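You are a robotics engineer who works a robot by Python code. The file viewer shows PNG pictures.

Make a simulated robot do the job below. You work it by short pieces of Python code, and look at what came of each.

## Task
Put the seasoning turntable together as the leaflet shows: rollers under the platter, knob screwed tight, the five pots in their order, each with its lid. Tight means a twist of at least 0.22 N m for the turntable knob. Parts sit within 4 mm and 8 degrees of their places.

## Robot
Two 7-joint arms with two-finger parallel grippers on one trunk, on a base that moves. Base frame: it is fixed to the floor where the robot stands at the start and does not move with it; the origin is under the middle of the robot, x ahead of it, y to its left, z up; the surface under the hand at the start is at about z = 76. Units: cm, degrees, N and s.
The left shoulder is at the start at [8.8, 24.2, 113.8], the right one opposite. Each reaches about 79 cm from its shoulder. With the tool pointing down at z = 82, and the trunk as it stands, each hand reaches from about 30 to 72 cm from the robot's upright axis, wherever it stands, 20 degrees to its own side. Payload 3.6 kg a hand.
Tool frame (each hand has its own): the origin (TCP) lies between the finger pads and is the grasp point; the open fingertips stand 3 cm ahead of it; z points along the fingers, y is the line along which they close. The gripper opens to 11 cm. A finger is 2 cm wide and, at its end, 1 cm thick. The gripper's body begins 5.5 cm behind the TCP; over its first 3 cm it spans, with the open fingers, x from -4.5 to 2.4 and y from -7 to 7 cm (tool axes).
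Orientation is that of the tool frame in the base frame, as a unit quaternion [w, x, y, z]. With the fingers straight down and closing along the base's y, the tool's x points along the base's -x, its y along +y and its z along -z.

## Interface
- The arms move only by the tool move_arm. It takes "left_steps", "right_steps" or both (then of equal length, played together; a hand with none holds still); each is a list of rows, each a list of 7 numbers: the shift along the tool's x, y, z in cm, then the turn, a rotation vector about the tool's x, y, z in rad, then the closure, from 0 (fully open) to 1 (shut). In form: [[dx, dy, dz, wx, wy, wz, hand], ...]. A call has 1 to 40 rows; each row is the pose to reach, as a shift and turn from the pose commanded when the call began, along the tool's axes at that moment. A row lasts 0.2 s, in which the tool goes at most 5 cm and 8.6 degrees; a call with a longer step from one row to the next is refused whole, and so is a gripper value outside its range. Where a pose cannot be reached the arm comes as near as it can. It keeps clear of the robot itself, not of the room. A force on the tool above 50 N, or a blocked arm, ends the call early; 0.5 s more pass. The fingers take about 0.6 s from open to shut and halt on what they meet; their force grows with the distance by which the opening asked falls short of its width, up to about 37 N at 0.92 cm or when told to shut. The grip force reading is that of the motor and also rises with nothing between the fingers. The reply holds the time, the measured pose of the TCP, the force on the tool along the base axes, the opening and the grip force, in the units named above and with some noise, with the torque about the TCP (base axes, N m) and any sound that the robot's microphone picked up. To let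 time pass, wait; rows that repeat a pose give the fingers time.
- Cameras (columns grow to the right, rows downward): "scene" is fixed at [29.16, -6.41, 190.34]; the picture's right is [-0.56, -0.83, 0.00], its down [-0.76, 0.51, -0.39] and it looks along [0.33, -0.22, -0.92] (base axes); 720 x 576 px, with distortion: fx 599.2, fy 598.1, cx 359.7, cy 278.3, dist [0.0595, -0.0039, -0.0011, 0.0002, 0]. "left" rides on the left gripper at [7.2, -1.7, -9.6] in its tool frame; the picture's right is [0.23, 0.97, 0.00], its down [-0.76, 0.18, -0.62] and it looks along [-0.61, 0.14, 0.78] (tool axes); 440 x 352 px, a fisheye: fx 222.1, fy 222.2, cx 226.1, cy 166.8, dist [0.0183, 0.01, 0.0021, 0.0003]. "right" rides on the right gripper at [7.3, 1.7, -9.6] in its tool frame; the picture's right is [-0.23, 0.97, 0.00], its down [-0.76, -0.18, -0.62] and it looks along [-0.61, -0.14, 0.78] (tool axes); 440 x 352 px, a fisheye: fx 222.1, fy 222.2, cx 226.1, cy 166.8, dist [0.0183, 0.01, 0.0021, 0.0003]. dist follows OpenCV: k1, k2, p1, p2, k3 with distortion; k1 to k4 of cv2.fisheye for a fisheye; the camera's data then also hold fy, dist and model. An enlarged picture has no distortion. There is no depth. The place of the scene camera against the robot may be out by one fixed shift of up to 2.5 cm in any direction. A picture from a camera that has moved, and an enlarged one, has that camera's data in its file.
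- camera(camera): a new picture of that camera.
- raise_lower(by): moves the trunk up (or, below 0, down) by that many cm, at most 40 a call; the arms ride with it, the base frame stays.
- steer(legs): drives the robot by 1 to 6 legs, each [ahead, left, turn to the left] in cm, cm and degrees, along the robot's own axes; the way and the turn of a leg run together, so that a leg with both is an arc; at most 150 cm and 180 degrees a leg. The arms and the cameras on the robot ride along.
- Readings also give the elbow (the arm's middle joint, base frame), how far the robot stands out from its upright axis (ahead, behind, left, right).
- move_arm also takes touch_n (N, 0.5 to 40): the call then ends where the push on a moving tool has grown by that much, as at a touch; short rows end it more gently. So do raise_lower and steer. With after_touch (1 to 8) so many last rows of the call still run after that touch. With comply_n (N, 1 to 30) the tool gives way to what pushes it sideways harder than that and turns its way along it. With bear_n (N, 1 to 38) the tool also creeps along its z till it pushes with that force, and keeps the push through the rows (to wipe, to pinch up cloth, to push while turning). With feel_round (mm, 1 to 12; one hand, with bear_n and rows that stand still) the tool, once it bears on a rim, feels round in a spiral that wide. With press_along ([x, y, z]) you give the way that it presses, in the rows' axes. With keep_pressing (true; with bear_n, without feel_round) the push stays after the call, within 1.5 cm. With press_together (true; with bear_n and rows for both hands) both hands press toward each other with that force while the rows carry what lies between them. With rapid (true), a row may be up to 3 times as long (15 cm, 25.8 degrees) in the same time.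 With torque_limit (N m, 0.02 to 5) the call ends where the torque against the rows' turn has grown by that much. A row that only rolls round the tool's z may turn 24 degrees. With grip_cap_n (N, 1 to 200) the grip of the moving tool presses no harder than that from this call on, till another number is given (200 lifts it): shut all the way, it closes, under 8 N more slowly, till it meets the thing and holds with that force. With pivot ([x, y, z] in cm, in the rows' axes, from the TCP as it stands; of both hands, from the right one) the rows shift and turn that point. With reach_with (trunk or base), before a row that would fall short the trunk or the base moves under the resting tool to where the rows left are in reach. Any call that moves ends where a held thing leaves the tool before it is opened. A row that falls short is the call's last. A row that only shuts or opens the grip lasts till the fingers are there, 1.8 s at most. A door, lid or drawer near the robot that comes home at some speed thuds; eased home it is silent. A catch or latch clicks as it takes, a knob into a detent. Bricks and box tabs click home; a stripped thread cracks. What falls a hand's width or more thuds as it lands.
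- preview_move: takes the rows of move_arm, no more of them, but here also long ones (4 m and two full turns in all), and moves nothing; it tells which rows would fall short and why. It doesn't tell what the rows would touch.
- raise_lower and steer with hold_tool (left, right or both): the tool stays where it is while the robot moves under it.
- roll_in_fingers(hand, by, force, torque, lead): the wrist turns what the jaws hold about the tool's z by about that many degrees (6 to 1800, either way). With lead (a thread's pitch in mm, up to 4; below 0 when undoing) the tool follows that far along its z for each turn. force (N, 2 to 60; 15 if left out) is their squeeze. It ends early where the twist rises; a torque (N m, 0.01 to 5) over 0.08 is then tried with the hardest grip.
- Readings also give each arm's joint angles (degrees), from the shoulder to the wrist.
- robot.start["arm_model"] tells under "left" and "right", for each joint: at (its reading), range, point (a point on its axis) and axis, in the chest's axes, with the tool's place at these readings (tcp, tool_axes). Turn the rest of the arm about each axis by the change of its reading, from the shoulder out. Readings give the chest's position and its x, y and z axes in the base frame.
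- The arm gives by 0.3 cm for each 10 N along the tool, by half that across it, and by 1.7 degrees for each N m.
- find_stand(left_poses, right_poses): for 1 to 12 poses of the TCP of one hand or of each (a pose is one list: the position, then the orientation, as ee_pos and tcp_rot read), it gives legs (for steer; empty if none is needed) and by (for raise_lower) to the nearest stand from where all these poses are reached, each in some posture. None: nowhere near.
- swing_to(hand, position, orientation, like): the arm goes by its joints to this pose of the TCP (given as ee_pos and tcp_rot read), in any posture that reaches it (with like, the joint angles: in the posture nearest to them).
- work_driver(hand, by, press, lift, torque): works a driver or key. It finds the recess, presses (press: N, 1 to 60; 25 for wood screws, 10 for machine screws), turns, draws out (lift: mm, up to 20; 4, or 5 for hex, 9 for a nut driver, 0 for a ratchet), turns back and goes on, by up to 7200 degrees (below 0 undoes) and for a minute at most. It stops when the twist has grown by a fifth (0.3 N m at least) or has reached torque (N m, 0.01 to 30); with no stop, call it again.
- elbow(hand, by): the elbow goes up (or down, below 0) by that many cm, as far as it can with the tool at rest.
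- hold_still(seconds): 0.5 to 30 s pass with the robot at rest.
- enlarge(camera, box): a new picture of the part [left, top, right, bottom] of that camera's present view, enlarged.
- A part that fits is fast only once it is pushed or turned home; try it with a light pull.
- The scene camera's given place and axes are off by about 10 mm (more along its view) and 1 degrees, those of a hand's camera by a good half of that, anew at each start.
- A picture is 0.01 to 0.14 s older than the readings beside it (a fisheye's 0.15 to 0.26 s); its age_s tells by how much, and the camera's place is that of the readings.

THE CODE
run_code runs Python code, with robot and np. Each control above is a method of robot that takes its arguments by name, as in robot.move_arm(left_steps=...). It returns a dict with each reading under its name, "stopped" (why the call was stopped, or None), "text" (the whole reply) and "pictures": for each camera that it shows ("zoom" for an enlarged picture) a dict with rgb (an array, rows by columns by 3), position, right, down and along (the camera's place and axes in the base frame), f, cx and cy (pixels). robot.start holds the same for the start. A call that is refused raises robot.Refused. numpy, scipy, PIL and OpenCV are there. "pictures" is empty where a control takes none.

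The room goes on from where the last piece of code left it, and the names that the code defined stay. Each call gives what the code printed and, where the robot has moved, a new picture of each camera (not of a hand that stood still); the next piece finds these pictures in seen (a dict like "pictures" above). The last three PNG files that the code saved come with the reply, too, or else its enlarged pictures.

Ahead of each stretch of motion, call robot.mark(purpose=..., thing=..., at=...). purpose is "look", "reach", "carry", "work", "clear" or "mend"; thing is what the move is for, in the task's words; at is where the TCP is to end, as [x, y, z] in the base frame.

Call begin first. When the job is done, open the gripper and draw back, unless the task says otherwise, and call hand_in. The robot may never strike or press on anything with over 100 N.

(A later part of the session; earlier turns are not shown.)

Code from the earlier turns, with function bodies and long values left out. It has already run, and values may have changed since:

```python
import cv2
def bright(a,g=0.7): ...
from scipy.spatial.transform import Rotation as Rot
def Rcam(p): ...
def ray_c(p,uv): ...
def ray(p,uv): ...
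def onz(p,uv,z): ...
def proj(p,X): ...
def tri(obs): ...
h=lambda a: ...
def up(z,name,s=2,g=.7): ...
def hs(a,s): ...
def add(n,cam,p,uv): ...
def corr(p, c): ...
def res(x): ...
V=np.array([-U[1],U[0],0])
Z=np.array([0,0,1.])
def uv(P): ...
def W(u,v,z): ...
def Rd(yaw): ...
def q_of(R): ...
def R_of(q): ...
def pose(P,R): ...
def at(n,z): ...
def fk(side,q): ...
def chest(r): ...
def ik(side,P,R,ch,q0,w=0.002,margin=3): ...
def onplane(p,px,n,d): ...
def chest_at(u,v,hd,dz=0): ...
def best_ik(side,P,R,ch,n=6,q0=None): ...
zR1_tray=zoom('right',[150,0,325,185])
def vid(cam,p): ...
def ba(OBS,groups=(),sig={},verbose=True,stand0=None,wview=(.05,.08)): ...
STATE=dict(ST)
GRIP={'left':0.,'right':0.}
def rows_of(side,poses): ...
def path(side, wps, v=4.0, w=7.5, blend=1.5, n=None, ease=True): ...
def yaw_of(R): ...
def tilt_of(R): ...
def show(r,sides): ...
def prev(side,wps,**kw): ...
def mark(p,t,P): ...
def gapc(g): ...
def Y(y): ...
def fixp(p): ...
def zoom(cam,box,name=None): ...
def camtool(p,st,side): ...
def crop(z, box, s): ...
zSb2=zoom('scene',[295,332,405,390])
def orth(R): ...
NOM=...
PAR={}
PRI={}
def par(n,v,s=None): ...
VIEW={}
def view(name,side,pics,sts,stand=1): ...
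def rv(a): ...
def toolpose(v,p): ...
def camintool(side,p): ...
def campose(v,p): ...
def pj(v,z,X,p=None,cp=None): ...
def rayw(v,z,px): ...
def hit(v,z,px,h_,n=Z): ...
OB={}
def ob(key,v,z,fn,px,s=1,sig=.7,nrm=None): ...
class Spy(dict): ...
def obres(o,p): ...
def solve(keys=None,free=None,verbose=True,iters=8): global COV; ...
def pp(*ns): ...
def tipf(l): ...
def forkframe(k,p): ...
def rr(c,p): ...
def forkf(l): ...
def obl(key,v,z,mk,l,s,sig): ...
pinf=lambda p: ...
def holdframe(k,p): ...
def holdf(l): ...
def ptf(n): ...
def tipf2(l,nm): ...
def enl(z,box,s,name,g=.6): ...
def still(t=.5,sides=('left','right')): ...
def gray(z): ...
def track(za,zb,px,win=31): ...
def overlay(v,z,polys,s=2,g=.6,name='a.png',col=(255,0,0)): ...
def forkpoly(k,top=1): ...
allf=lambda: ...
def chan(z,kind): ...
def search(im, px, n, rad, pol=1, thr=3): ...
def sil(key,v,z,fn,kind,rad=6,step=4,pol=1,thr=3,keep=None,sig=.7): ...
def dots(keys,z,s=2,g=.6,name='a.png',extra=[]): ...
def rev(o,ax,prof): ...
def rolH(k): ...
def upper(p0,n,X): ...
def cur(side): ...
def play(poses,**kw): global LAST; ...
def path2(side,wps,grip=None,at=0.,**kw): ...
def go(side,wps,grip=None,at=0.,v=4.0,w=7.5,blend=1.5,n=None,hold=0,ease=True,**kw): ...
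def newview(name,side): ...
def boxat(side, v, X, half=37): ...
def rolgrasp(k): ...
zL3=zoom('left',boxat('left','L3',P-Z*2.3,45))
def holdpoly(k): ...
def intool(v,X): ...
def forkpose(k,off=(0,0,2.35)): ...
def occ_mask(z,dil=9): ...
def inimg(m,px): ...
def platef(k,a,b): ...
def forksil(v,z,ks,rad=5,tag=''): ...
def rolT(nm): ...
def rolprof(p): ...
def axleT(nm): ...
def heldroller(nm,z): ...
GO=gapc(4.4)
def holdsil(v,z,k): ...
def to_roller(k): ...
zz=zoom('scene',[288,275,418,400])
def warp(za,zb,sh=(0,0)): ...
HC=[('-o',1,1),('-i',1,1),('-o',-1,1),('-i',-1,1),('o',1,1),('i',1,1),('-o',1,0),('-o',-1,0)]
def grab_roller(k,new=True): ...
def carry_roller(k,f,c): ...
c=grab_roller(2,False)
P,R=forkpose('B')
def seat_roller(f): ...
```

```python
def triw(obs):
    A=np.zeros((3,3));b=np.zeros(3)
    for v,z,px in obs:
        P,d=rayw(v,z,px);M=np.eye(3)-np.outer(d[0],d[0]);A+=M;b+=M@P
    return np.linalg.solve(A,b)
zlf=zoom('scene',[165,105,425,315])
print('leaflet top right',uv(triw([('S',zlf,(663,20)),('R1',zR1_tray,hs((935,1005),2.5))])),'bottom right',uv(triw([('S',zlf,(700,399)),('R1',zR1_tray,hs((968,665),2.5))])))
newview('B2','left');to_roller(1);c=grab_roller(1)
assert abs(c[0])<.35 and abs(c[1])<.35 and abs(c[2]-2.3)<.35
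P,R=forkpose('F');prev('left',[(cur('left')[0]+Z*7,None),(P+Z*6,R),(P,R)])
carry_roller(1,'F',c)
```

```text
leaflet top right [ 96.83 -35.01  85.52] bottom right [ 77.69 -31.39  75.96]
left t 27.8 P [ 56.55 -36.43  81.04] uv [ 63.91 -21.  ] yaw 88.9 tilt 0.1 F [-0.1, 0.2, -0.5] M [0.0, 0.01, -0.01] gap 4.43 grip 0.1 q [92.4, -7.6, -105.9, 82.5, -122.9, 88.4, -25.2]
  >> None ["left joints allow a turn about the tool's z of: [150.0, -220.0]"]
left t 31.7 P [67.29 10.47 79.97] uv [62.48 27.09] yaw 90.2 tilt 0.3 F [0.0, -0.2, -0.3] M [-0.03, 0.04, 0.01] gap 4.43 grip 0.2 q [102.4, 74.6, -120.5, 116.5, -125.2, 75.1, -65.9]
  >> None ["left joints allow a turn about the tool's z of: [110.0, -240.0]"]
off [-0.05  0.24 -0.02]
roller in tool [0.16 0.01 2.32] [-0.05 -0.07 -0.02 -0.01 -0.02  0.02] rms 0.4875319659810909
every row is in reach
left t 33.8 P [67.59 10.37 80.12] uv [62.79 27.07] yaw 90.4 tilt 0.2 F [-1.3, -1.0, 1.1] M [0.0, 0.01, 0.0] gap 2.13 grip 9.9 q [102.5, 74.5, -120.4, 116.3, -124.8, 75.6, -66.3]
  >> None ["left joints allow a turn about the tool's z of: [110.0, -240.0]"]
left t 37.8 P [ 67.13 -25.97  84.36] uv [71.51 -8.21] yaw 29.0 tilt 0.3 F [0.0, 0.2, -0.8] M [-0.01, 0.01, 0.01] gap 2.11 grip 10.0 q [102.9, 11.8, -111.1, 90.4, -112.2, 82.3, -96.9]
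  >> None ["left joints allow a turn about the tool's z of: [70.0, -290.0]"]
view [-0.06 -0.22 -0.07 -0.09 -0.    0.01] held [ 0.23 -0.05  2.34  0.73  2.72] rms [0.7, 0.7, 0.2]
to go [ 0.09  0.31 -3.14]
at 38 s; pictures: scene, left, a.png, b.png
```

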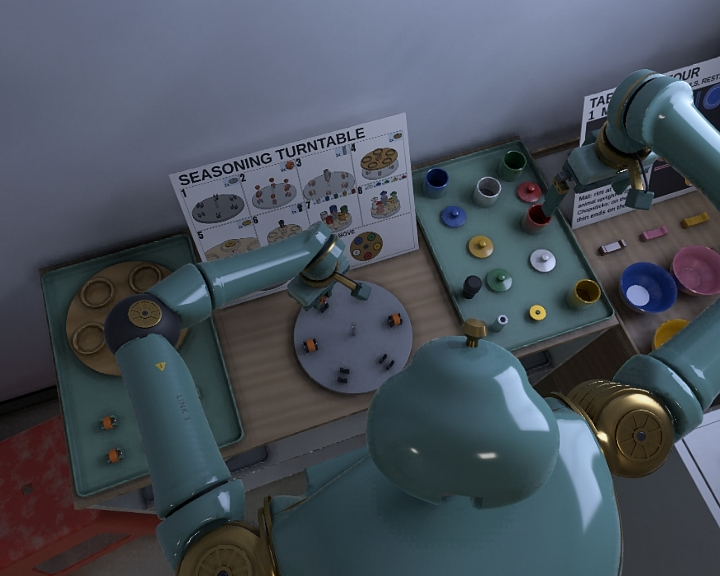

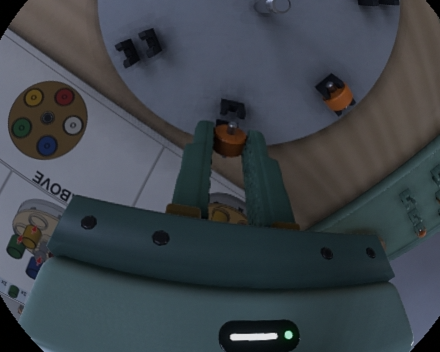

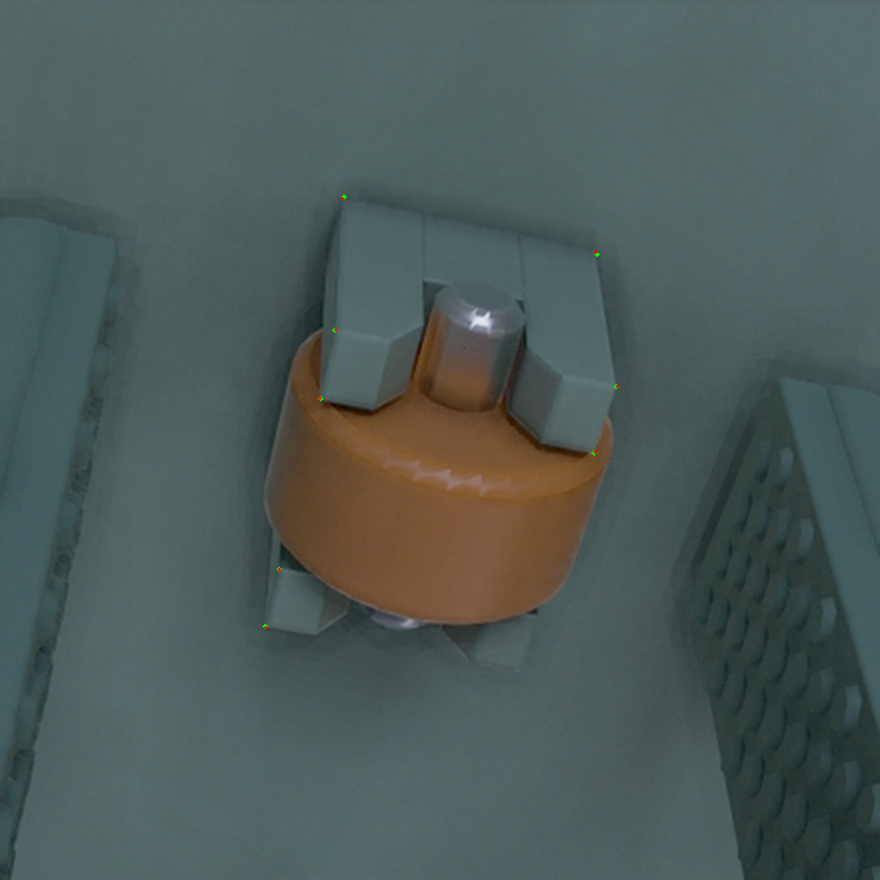

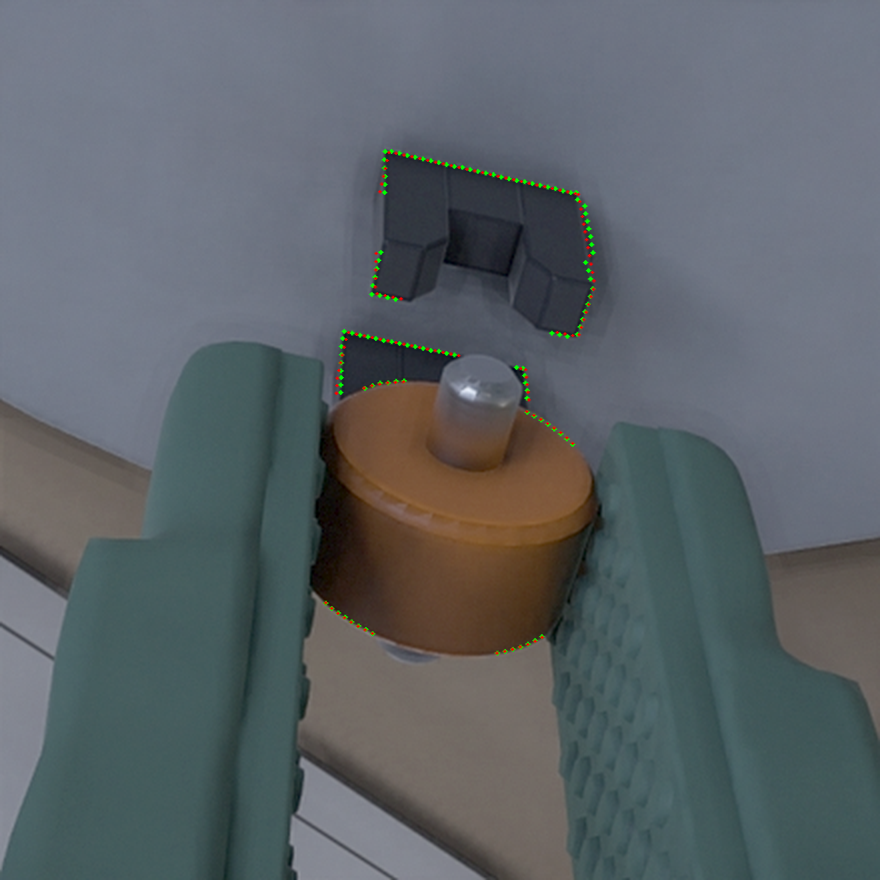

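```python
zn=zoom('scene',[295,332,405,390]);p0=OB['Sb2']['px'][8:]
d=track(zSb2,zn,p0)-p0;print('disc shift px (1px=0.03cm)',np.median(d,0))
zF1A=zoom('left',[105,15,175,85]);zF1p=zoom('left',[235,0,305,70]);forksil('F1',zF1A,'A',8)
keys=[k for k in OB if not (k[0]=='h' and k[-1]=='s')]
solve(keys);pp('left','disc','grid','v_E1','v_B1','v_F1','v_G1','v_G2','tip')
solve(['hFs'],['hF'],verbose=False);print(PAR['hF'],uv(forkpose('F',PAR['hF'][:3])[0]-cur('left')[0]))
```

```text
disc shift px (1px=0.03cm) [-0.01 -0.03]
rms>1.5: {'pot_rR0328': 2.1, 'lid_bR0328': 1.6, 'knobS896': 2.1}
left [-0.23, -0.333, -0.099, -0.708, 0.271, 0.223] +- [0.02, 0.03, 0.06, 0.06, 0.06, 0.05]
disc [58.874, -28.045, 77.621, 14.255, 8.485] +- [0.02, 0.03, 0.07, 0.05, 0.01]
grid [59.668, 4.466, 78.323, -14.07, 5.991, 7.479] +- [0.02, 0.04, 0.07, 0.05, 0.01, 0.01]
v_E1 [0.023, 0.143, 0.05, 0.074, 0.151, -0.055] +- [0.02, 0.02, 0.03, 0.07, 0.06, 0.05]
v_B1 [0.035, -0.031, 0.052, 0.005, -0.035, 0.036] +- [0.03, 0.03, 0.04, 0.08, 0.08, 0.08]
v_F1 [-0.029, -0.136, -0.091, -0.011, -0.059, 0.082] +- [0.03, 0.02, 0.03, 0.07, 0.08, 0.05]
v_G1 [-0.028, -0.02, 0.009, -0.004, -0.025, 0.023] +- [0.02, 0.03, 0.03, 0.08, 0.08, 0.08]
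v_G2 [-0.045, -0.093, -0.082, 0.011, -0.007, 0.001] +- [0.02, 0.03, 0.03, 0.08, 0.08, 0.08]
tip [0.952, 2.998, 0.087] +- [0.01, 0.03, 0.01]
[ 0.23 -0.05  2.34  0.72  2.31] [ 0.06  0.28 -3.03]
at 38 s; pictures: 109_zoom.png, 110_zoom.png, 111_zoom.png
```

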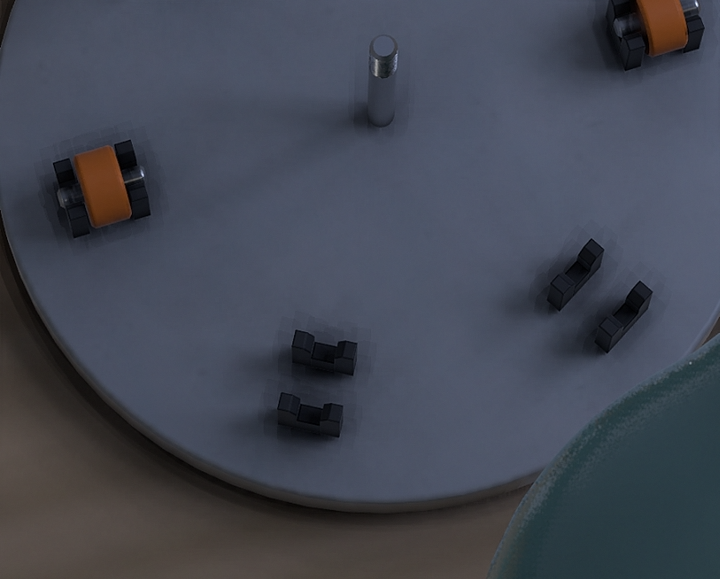

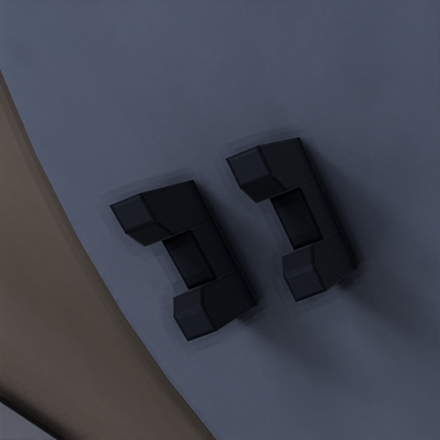

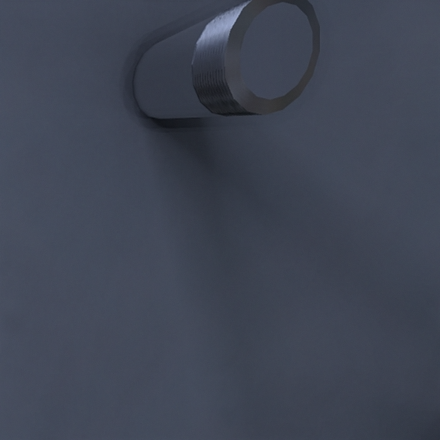

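```python
def view(name,side,pics,sts,stand=1):
    pn,Rn=NOM[side];Ps=[];Rs=[]
    for p in pics:
        R=orth(Rcam(p))@Rn.T;Rs.append(R);Ps.append(p['position']-R@pn)
    for st in sts: Rs.append(R_of(st[side+'_tcp_rot']));Ps.append(np.array(st[side+'_ee_pos'],float))
    VIEW[name]=(side,np.mean(Ps,0),Rot.from_matrix(np.array(Rs)).mean().as_matrix(),stand)
    PAR.pop('v_'+name,None);par('v_'+name,np.zeros(6),[.08,.08,.06]+[.1]*3)
for n in PRI:
    if n.startswith('v_') and n!='v_L1': PRI[n]=(np.zeros(6),np.array([.08,.08,.06,.1,.1,.1]))
solve(keys,verbose=False);solve(['hFs'],['hF'],verbose=False);print(PAR['hF'],uv(forkpose('F',PAR['hF'][:3])[0]-cur('left')[0]));pp('left','disc')
dz=seat_roller('F')
```

```text
[ 0.23 -0.05  2.34  0.73  2.19] [ 0.06  0.29 -3.02]
left [-0.222, -0.331, -0.113, -0.706, 0.249, 0.229] +- 0
disc [58.872, -28.047, 77.62, 14.223, 8.487] +- 0
left t 39.6 P [ 67.29 -25.59  82.53] uv [71.57 -7.8 ] yaw 29.0 tilt 0.2 F [0.3, 0.0, 0.2] M [0.01, -0.04, 0.0] gap 2.11 grip 9.8 q [100.8, 12.1, -111.8, 89.7, -113.0, 80.4, -96.5]
  >> stopped in row 6 (left hand): the force on the tool changed by as much as was asked; the commanded pose now lies on the row's line, as far along as the tool got ["left joints allow a turn about the tool's z of: [80.0, -290.0]", "stopped in row 6 (left hand): the force on the tool changed by as much as was asked; the commanded pose now lies on the row's line, as far along as the tool got"]
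dz 1.33
at 40 s; pictures: scene, left, c.png
```

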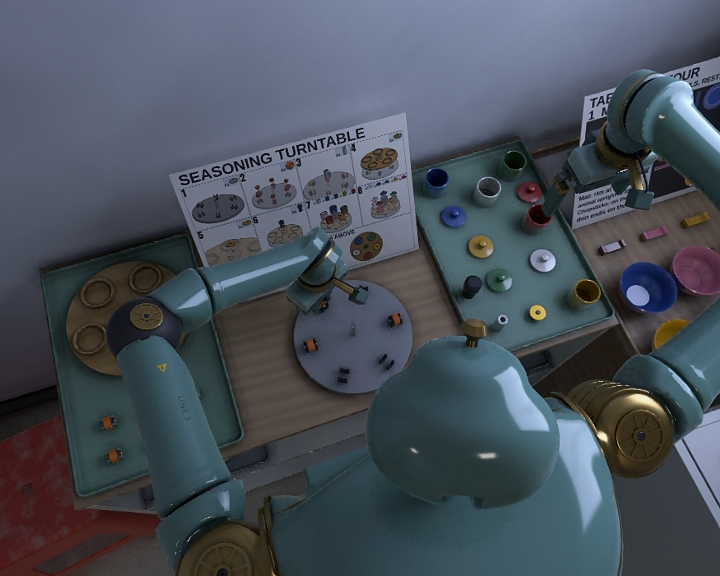

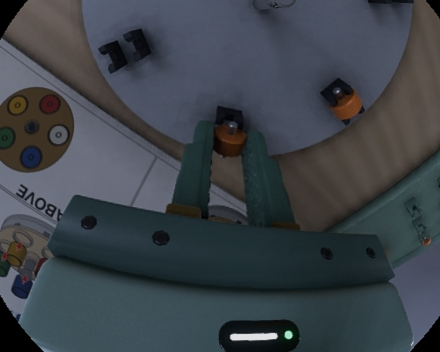

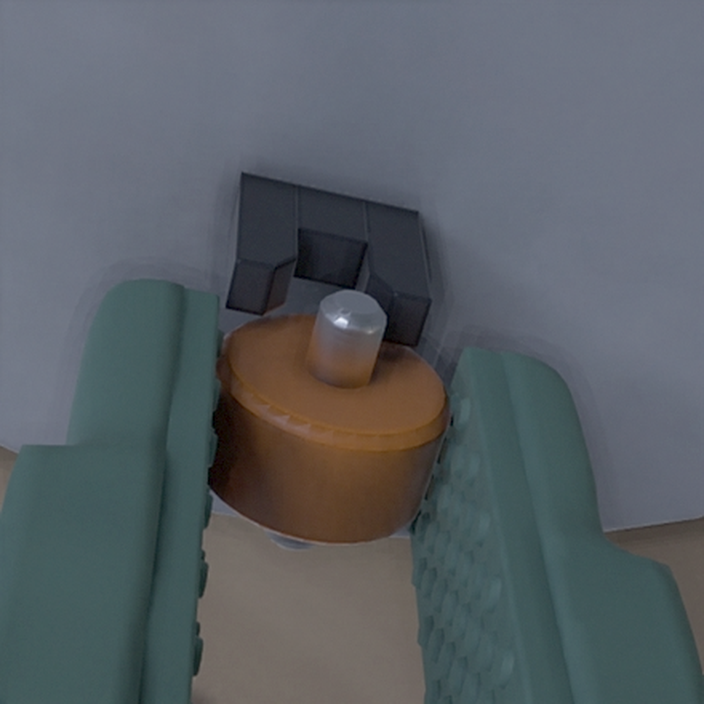

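```python
def remeasure(f,v):
    newview(v,'left');P,R=forkpose(f);z=zoom('left',boxat('left',v,P-Z*.8,45));nm='h'+f
    for rad in(12,5):
        ks=forksil(v,z,f,rad);solve(ks,['v_'+v],verbose=False)
    heldroller(nm,z)
    print('view',PAR['v_'+v],'held',PAR[nm],'rms',[round(float(np.std(obres(OB[k],PAR))),1) for k in ks+[nm+'s']])
    Pt,Rt=toolpose(v,PAR)
    dots(ks+[nm+'s'],z,2.5,name='b.png',extra=[(v,a) for a in forkpoly(f)]+[('left',axleT(nm)(PAR)[-72:]),('left',axleT(nm)(PAR)[:72])])
    d=forkpose(f,PAR[nm][:3])[0]-Pt;print('to go uv',uv(d),'tool',d@Rt);return z
zF2=remeasure('F','F2')
```

```text
view [-0.08 -0.07  0.01 -0.07 -0.02 -0.02] held [ 0.22 -0.05  2.35 -0.15  4.22] rms [0.7, 0.5]
to go uv [ 0.12 -0.06 -1.35] tool [-0.08 -0.11  1.35]
at 40 s; pictures: b.png
```

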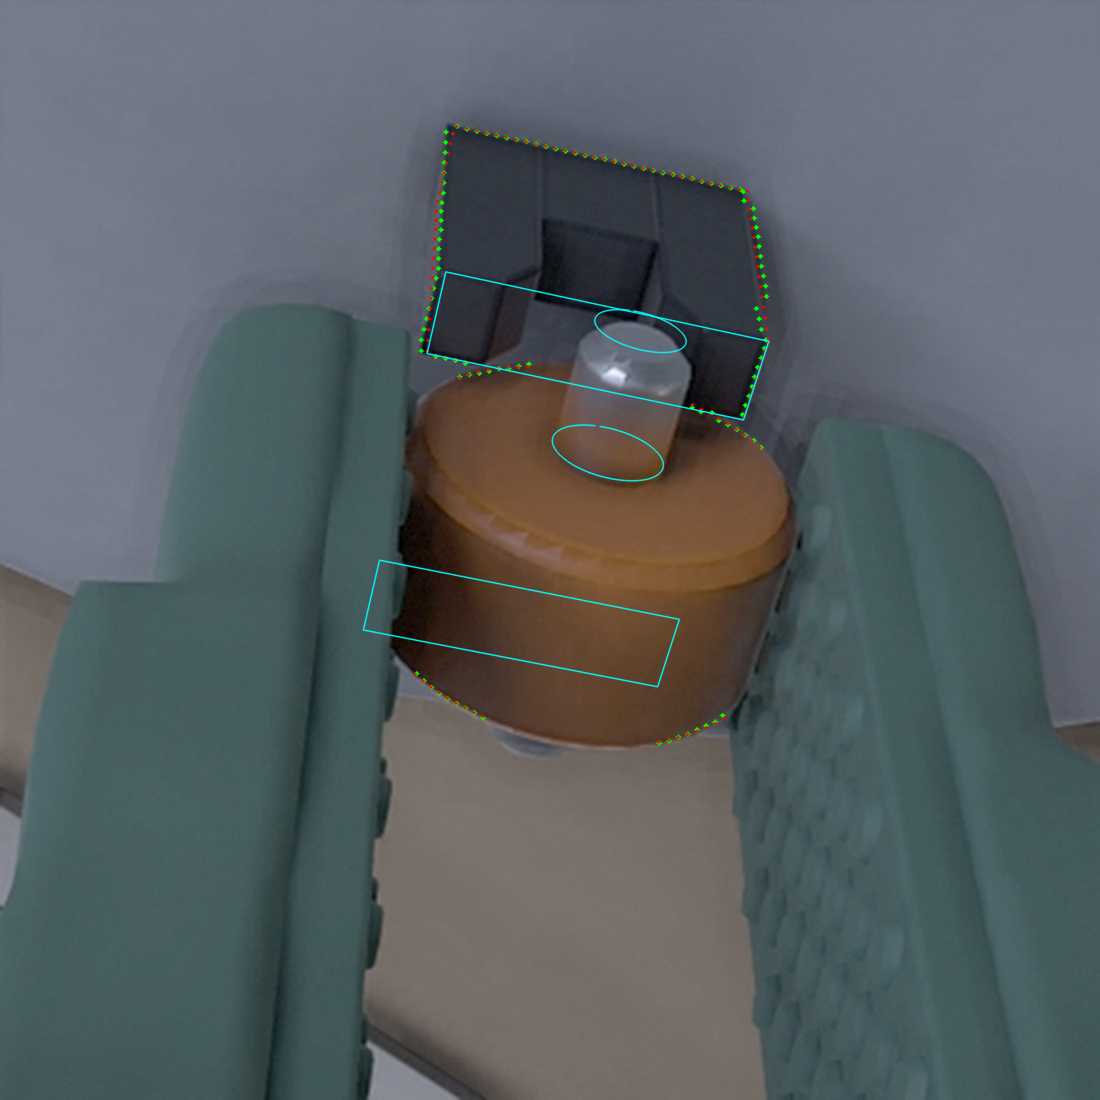

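```python
P0,R0_=cur('left');P,R=forkpose('F',(.19,-.03,2.34));print((P-P0)@R0_)
mark('mend','roller',P)
Pa=P.copy();Pa[2]=P0[2]+.1
r=go('left',[(Pa,R),(P-Z*.25,R)],v=.4,blend=0,touch_n=4)
print('dz',cur('left')[0][2]-P[2]);z=zoom('left',[185,85,280,180]);up(z,'c.png',1.6,.6)
```

```text
[-0.05 -0.13  1.35]
left t 41.3 P [ 67.3  -25.79  81.4 ] uv [71.63 -7.99] yaw 28.4 tilt 0.3 F [-2.2, 0.5, 1.9] M [-0.03, 0.04, -0.01] gap 2.11 grip 10.2 q [99.5, 11.3, -112.3, 88.1, -113.3, 79.5, -97.2]
  >> stopped in row 6 (left hand): the force on the tool changed by as much as was asked; the commanded pose now lies on the row's line, as far along as the tool got ["left joints allow a turn about the tool's z of: [80.0, -290.0]", "stopped in row 6 (left hand): the force on the tool changed by as much as was asked; the commanded pose now lies on the row's line, as far along as the tool got"]
dz 0.1935158635820926
at 41 s; pictures: scene, left, c.png
```

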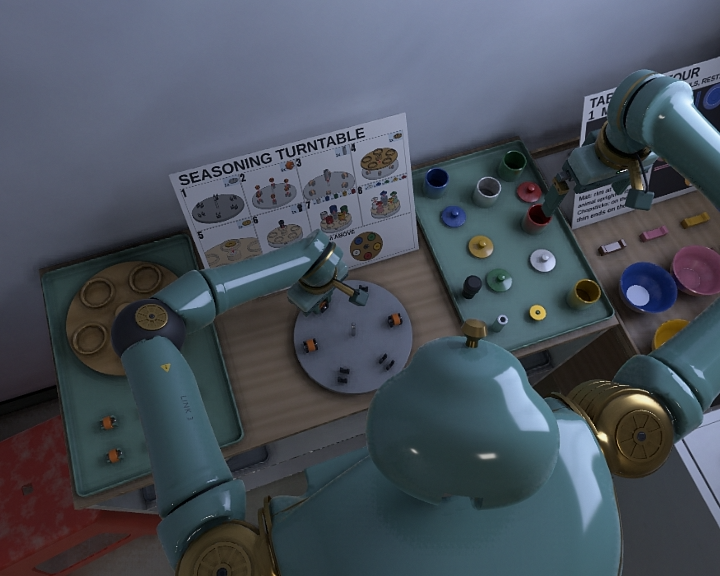

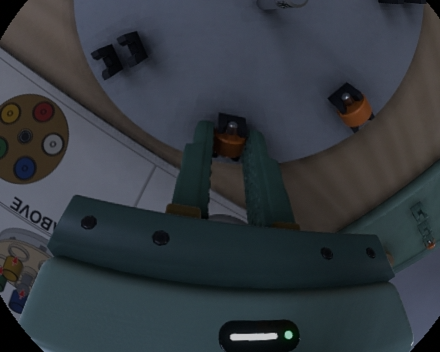

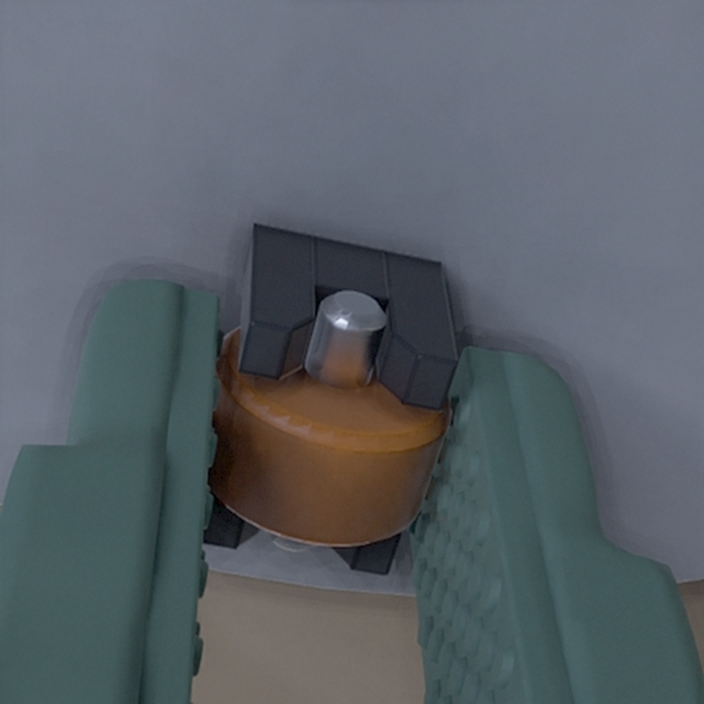

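```python
def carry_roller(k,f,c):
    P0,R0_=cur('left');Pg=P0+R0_@[0,c[1]*.5,0]
    mark('reach','roller',Pg)
    r=go('left',[(Pg,R0_)],grip=1,grip_cap_n=10)
    assert 1.9<r['left_finger_gap']<2.3
    P,R=forkpose(f,(c[0],0,c[2]));mark('carry','roller',P)
    P0,R0_=cur('left');top=88.8 if f in 'ABC' else 86.8
    a=P0+(P-P0)*.15;a[2]=top-1.5;b=P+(P0-P)*(.08 if f in 'ABC' else .15);b[2]=top
    go('left',[(P0+Z*3.2,R0_),(a,R0_),(b,R),(P+Z*4.5,R),(P+Z*2.6,R)],v=3.6,blend=.9,hold=2)
    v=f+'1';newview(v,'left');z=zoom('left',boxat('left',v,P-Z*.5,48));nm='h'+f
    for rad in(12,5):
        ks=forksil(v,z,f,rad);solve(ks,['v_'+v],verbose=False)
    par(nm,[c[0],0,c[2],0,0],[.1,.03,.03,.5,.7]);heldroller(nm,z)
    print('view',PAR['v_'+v],'held',PAR[nm],'rms',[round(float(np.std(obres(OB[k],PAR))),1) for k in ks+[nm+'s']])
    PAR[nm][:2]=(PAR[nm][:2]+[c[0],0])/2
    dots(ks+[nm+'s'],z,2,name='b.png')
    print('to go (tool)',(forkpose(f,PAR[nm][:3])[0]-cur('left')[0])@R)
def seat_roller(f):
    P,R=forkpose(f,PAR['h'+f][:3]);mark('carry','roller',P)
    r=go('left',[(P+Z*2.0,R),(P-Z*.25,R)],v=.55,blend=.2,touch_n=4)
    dz=cur('left')[0][2]-P[2];print('dz',round(dz,2))
    z=zoom('left',[185,85,280,180]);up(z,'c.png',1.6,.6)
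    return dz
newview('F3','left');to_roller(4);c=grab_roller(4)
assert abs(c[0])<.35 and abs(c[1])<.35 and abs(c[2]-2.3)<.35
P,R=forkpose('C');prev('left',[(cur('left')[0]+Z*7,None),(P+Z*8,R),(P,R)])
carry_roller(4,'C',c)
```

```text
left t 42.4 P [ 67.33 -25.76  81.53] uv [71.65 -7.96] yaw 28.4 tilt 0.4 F [0.8, 0.6, -0.6] M [-0.01, 0.05, -0.01] gap 4.4 grip 0.0 q [99.6, 11.5, -112.3, 88.2, -113.2, 79.5, -97.3]
  >> None ["left joints allow a turn about the tool's z of: [80.0, -290.0]"]
left t 46.3 P [61.37 11.32 80.11] uv [56.53 26.42] yaw 91.0 tilt 0.4 F [0.2, 0.2, -0.5] M [-0.01, -0.02, 0.02] gap 4.4 grip 0.0 q [102.3, 83.7, -123.3, 128.7, -133.4, 76.9, -61.2]
  >> None ["left joints allow a turn about the tool's z of: [110.0, -230.0]"]
off [-0.02 -0.42  0.05]
roller in tool [-0.32 -0.26  2.35] [-0.14  0.12 -0.   -0.02 -0.01  0.02] rms 0.6450983028649603
every row is in reach
left t 47.5 P [61.47 11.35 79.87] uv [56.62 26.48] yaw 90.6 tilt 0.4 F [-0.7, -0.2, -0.2] M [0.01, -0.04, 0.03] gap 2.88 grip 0.0 q [102.2, 83.3, -123.2, 128.3, -133.2, 76.8, -61.6]
  >> None ["left joints allow a turn about the tool's z of: [110.0, -230.0]"]
Traceback (most recent call last):
  File "code40", line 28, in <module>
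    carry_roller(4,'C',c)
    ~~~~~~~~~~~~^^^^^^^^^
  File "code40", line 6, in carry_roller
    assert 1.9<r['left_finger_gap']<2.3
           ^^^^^^^^^^^^^^^^^^^^^^^^^^^^
AssertionError
at 48 s; pictures: scene, left, a.png
```

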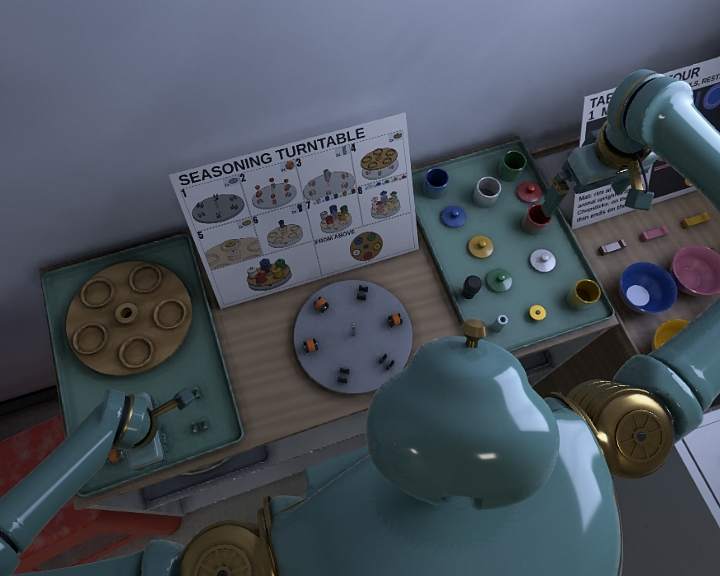

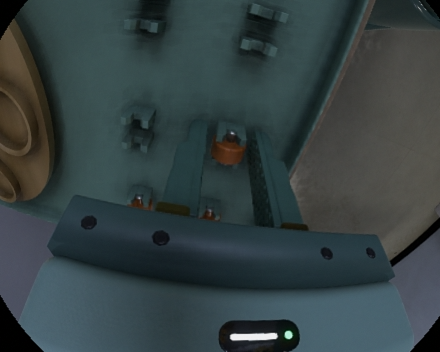

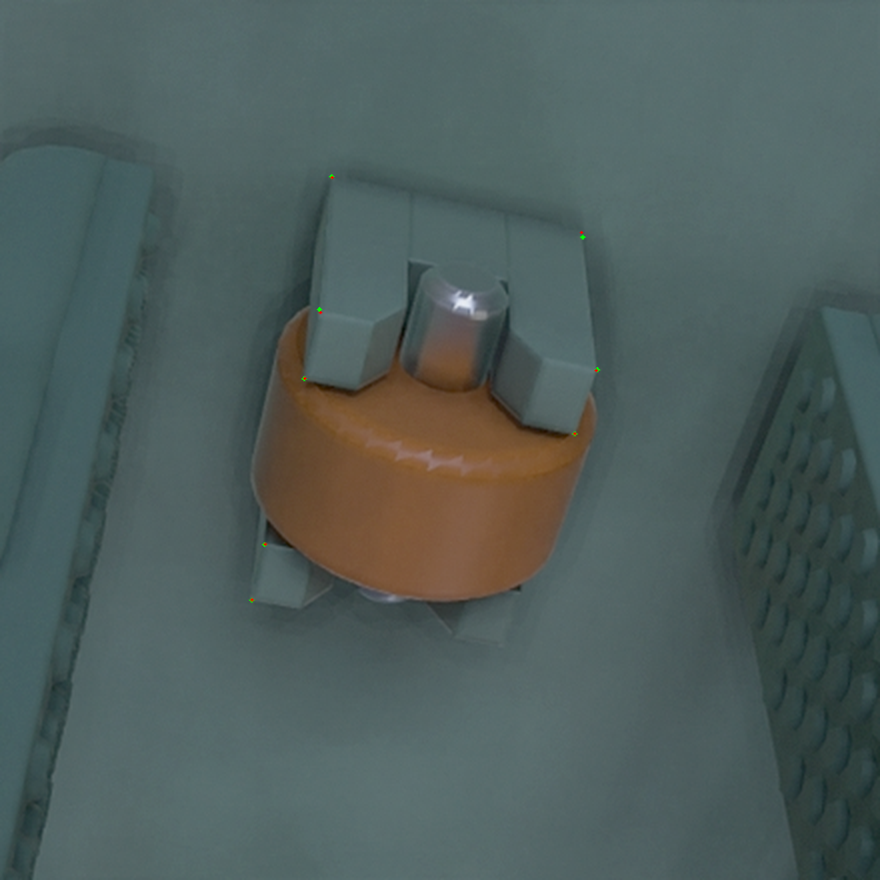

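```python
def shut(side,cap):
    r=robot.move_arm(**{side+'_steps':[[0,0,0,0,0,0,1]]},grip_cap_n=cap);STATE.update(r);GRIP[side]=1.;show(r,[side]);return r
def setgrip(side,g):
    r=robot.move_arm(**{side+'_steps':[[0,0,0,0,0,0,float(g)]]});STATE.update(r);GRIP[side]=g;show(r,[side]);return r
def carry_roller(k,f,c):
    r=shut('left',10)
    assert 1.9<r['left_finger_gap']<2.3
    P,R=forkpose(f,(c[0],0,c[2]));mark('carry','roller',P)
    P0,R0_=cur('left');top=88.8 if f in 'ABC' else 86.8
    a=P0+(P-P0)*.15;a[2]=top-1.5;b=P+(P0-P)*(.08 if f in 'ABC' else .15);b[2]=top
    go('left',[(P0+Z*3.2,R0_),(a,R0_),(b,R),(P+Z*4.5,R),(P+Z*2.6,R)],v=3.6,blend=.9,hold=2)
    v=f+'1';newview(v,'left');z=zoom('left',boxat('left',v,P-Z*.5,48));nm='h'+f
    for rad in(14,5):
        ks=forksil(v,z,f,rad);solve(ks,['v_'+v],verbose=False)
    par(nm,[c[0],0,c[2],0,0],[.1,.03,.03,.5,.7]);heldroller(nm,z)
    print('view',PAR['v_'+v],'held',PAR[nm],'rms',[round(float(np.std(obres(OB[k],PAR))),1) for k in ks+[nm+'s']])
    PAR[nm][:2]=(PAR[nm][:2]+[c[0],0])/2
    dots(ks+[nm+'s'],z,2,name='b.png')
    print('to go (tool)',(forkpose(f,PAR[nm][:3])[0]-cur('left')[0])@R)
carry_roller(4,'C',c)
```

```text
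left t 49.0 P [61.55 11.48 80.1 ] uv [56.67 26.62] yaw 90.6 tilt 0.5 F [0.4, -0.3, 3.5] M [0.04, -0.02, -0.03] gap 2.14 grip 10.2 q [102.1, 83.4, -123.1, 128.4, -133.2, 77.0, -61.6]
  >> None ["left joints allow a turn about the tool's z of: [110.0, -230.0]"]
left t 52.6 P [ 50.33 -30.22  83.83] uv [ 56.32 -16.56] yaw 29.1 tilt 0.1 F [-0.5, 0.4, 0.2] M [0.04, -0.01, -0.03] gap 2.14 grip 9.9 q [99.5, -1.4, -108.4, 107.8, -122.9, 87.0, -66.0]
  >> None ["left joints allow a turn about the tool's z of: [110.0, -260.0]"]
view [-0.07 -0.01  0.07 -0.08 -0.    0.02] held [-0.28 -0.04  2.36  0.36 -0.06] rms [0.7, 1.9, 0.3]
to go (tool) [-0.19 -0.02  2.59]
at 53 s; pictures: scene, left, b.png
```

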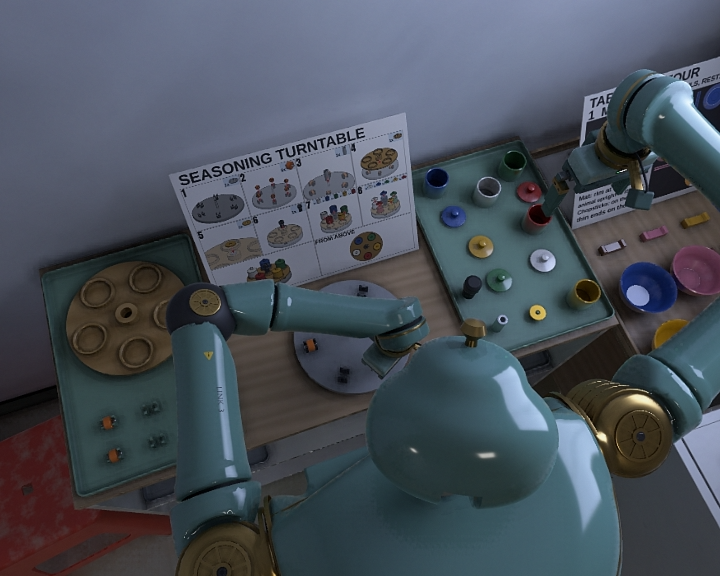

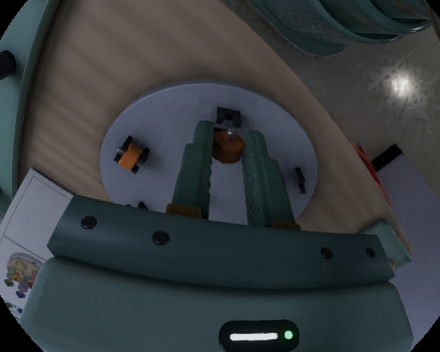

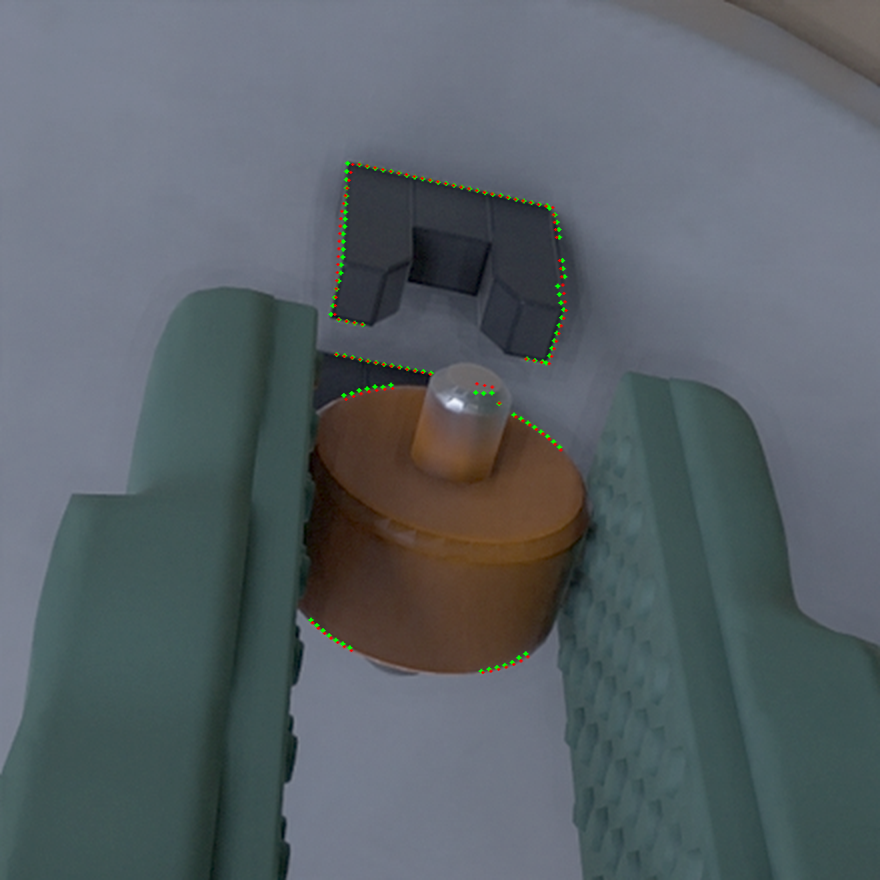

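```python
dz=seat_roller('C')
```

```text
left t 54.0 P [ 50.36 -30.19  82.92] uv [ 56.34 -16.52] yaw 28.6 tilt 0.0 F [-0.3, -0.6, -0.2] M [0.01, 0.02, 0.0] gap 2.14 grip 10.8 q [98.6, -1.4, -109.4, 106.9, -123.4, 85.9, -66.7]
  >> stopped in row 4 (left hand): the force on the tool changed by as much as was asked; the commanded pose now lies on the row's line, as far along as the tool got ["left joints allow a turn about the tool's z of: [110.0, -260.0]", "stopped in row 4 (left hand): the force on the tool changed by as much as was asked; the commanded pose now lies on the row's line, as far along as the tool got"]
dz 1.7
at 54 s; pictures: scene, left, c.png
```

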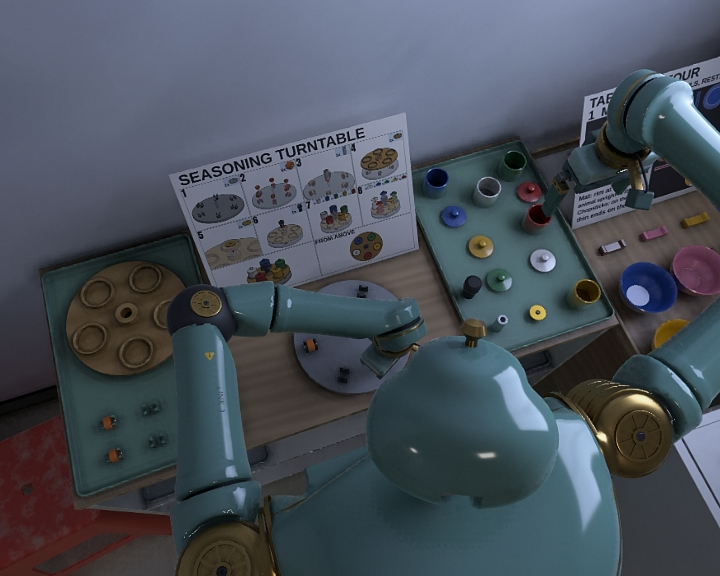

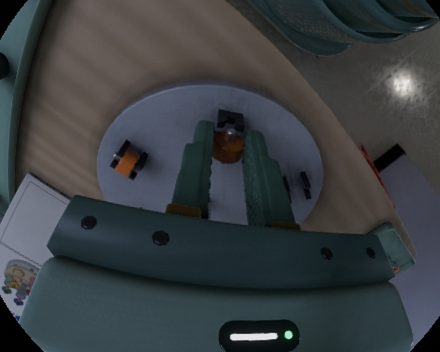

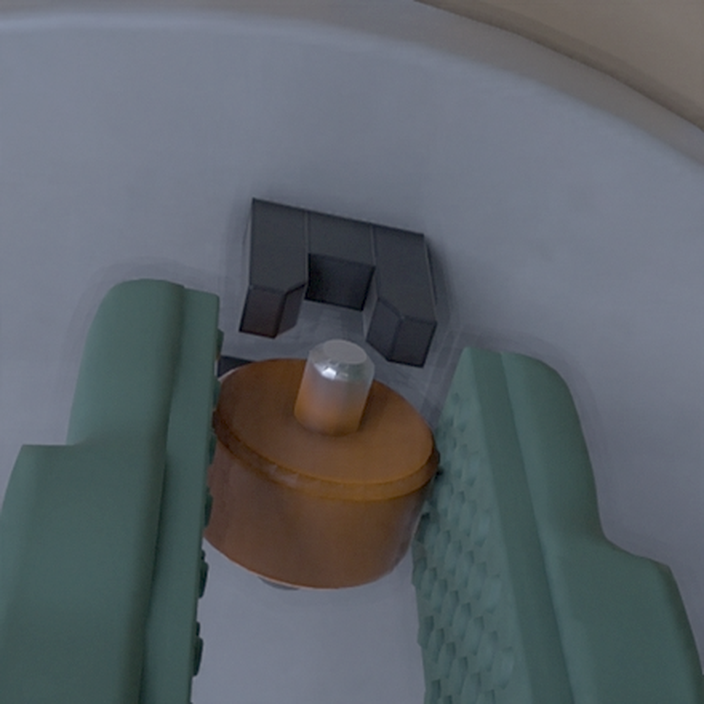

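```python
zC2=remeasure('C','C2')
```

```text
view [ 0.04 -0.04 -0.01 -0.11  0.02  0.02] held [-0.28 -0.04  2.37  0.08  0.18] rms [0.7, 0.9, 0.3]
to go uv [-0.07  0.05 -1.65] tool [0.03 0.08 1.65]
at 54 s; pictures: b.png
```

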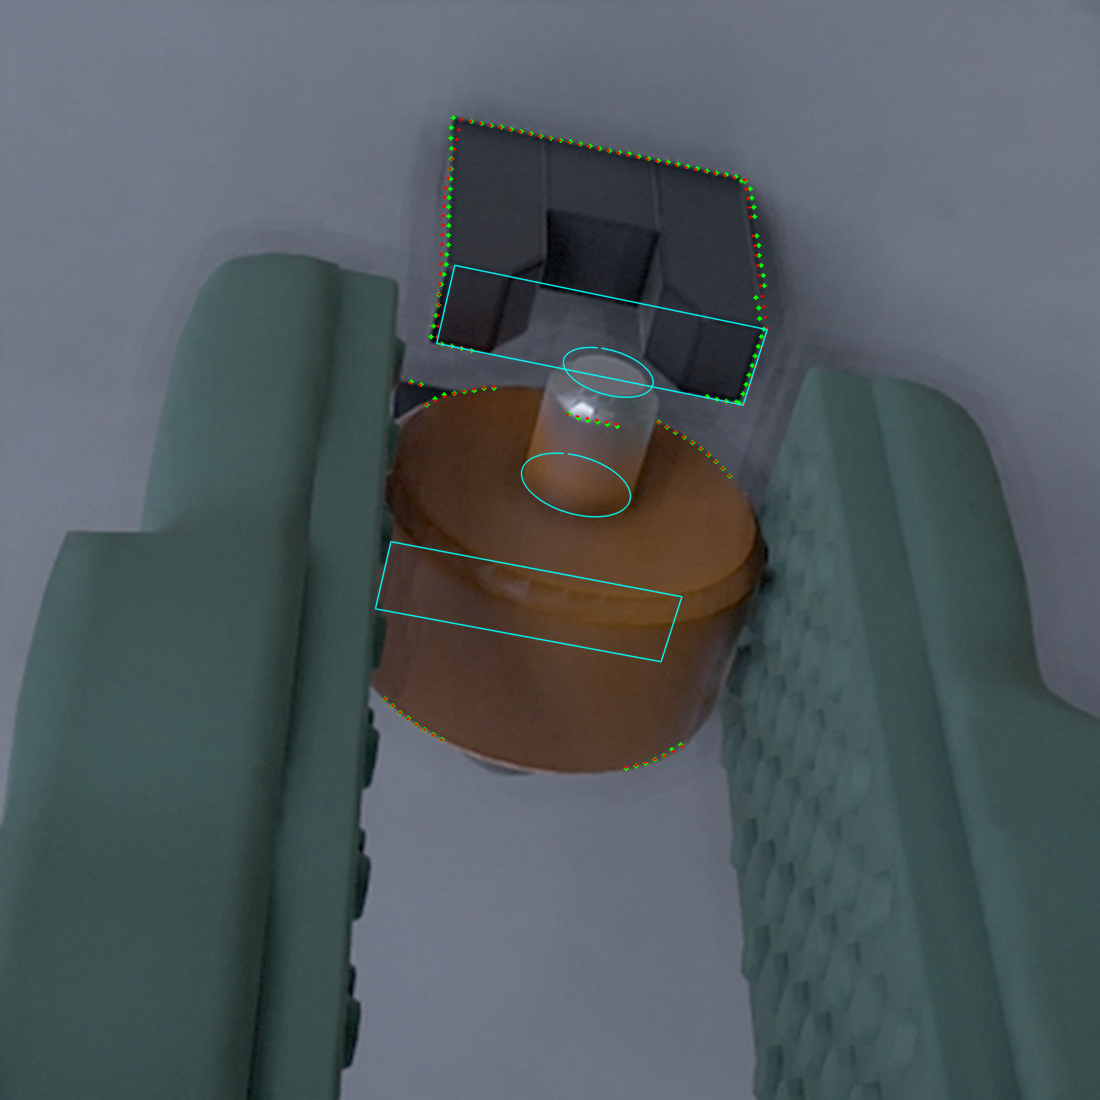

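```python
P0,R0_=cur('left');P,R=forkpose('C',(-.33,-.02,2.37));print((P-P0)@R0_)
mark('mend','roller',P)
Pa=P.copy();Pa[2]=P0[2]+.08
p=[(Pa,R,1.),(Pa,R,1.)]+[(Pa+(P-Z*.25-Pa)*s,R,1.) for s in np.linspace(0,1,6)[1:]]
r=play({'left':p},touch_n=4)
print('dz',cur('left')[0][2]-P[2]);zC3=zoom('left',[185,85,280,180]);up(zC3,'c.png',1.6,.6)
```

```text
[0.08 0.06 1.64]
left t 56.1 P [ 50.45 -30.15  81.33] uv [ 56.42 -16.46] yaw 29.0 tilt 0.0 F [-0.3, -2.0, 1.8] M [-0.06, 0.03, -0.04] gap 2.14 grip 10.2 q [97.0, -1.7, -110.9, 105.9, -124.7, 84.5, -65.7]
  >> stopped in row 7 (left hand): the force on the tool changed by as much as was asked; the commanded pose now lies on the row's line, as far along as the tool got ["left joints allow a turn about the tool's z of: [110.0, -260.0]", "stopped in row 7 (left hand): the force on the tool changed by as much as was asked; the commanded pose now lies on the row's line, as far along as the tool got"]
dz 0.09351586358208408
at 56 s; pictures: scene, left, c.png
```

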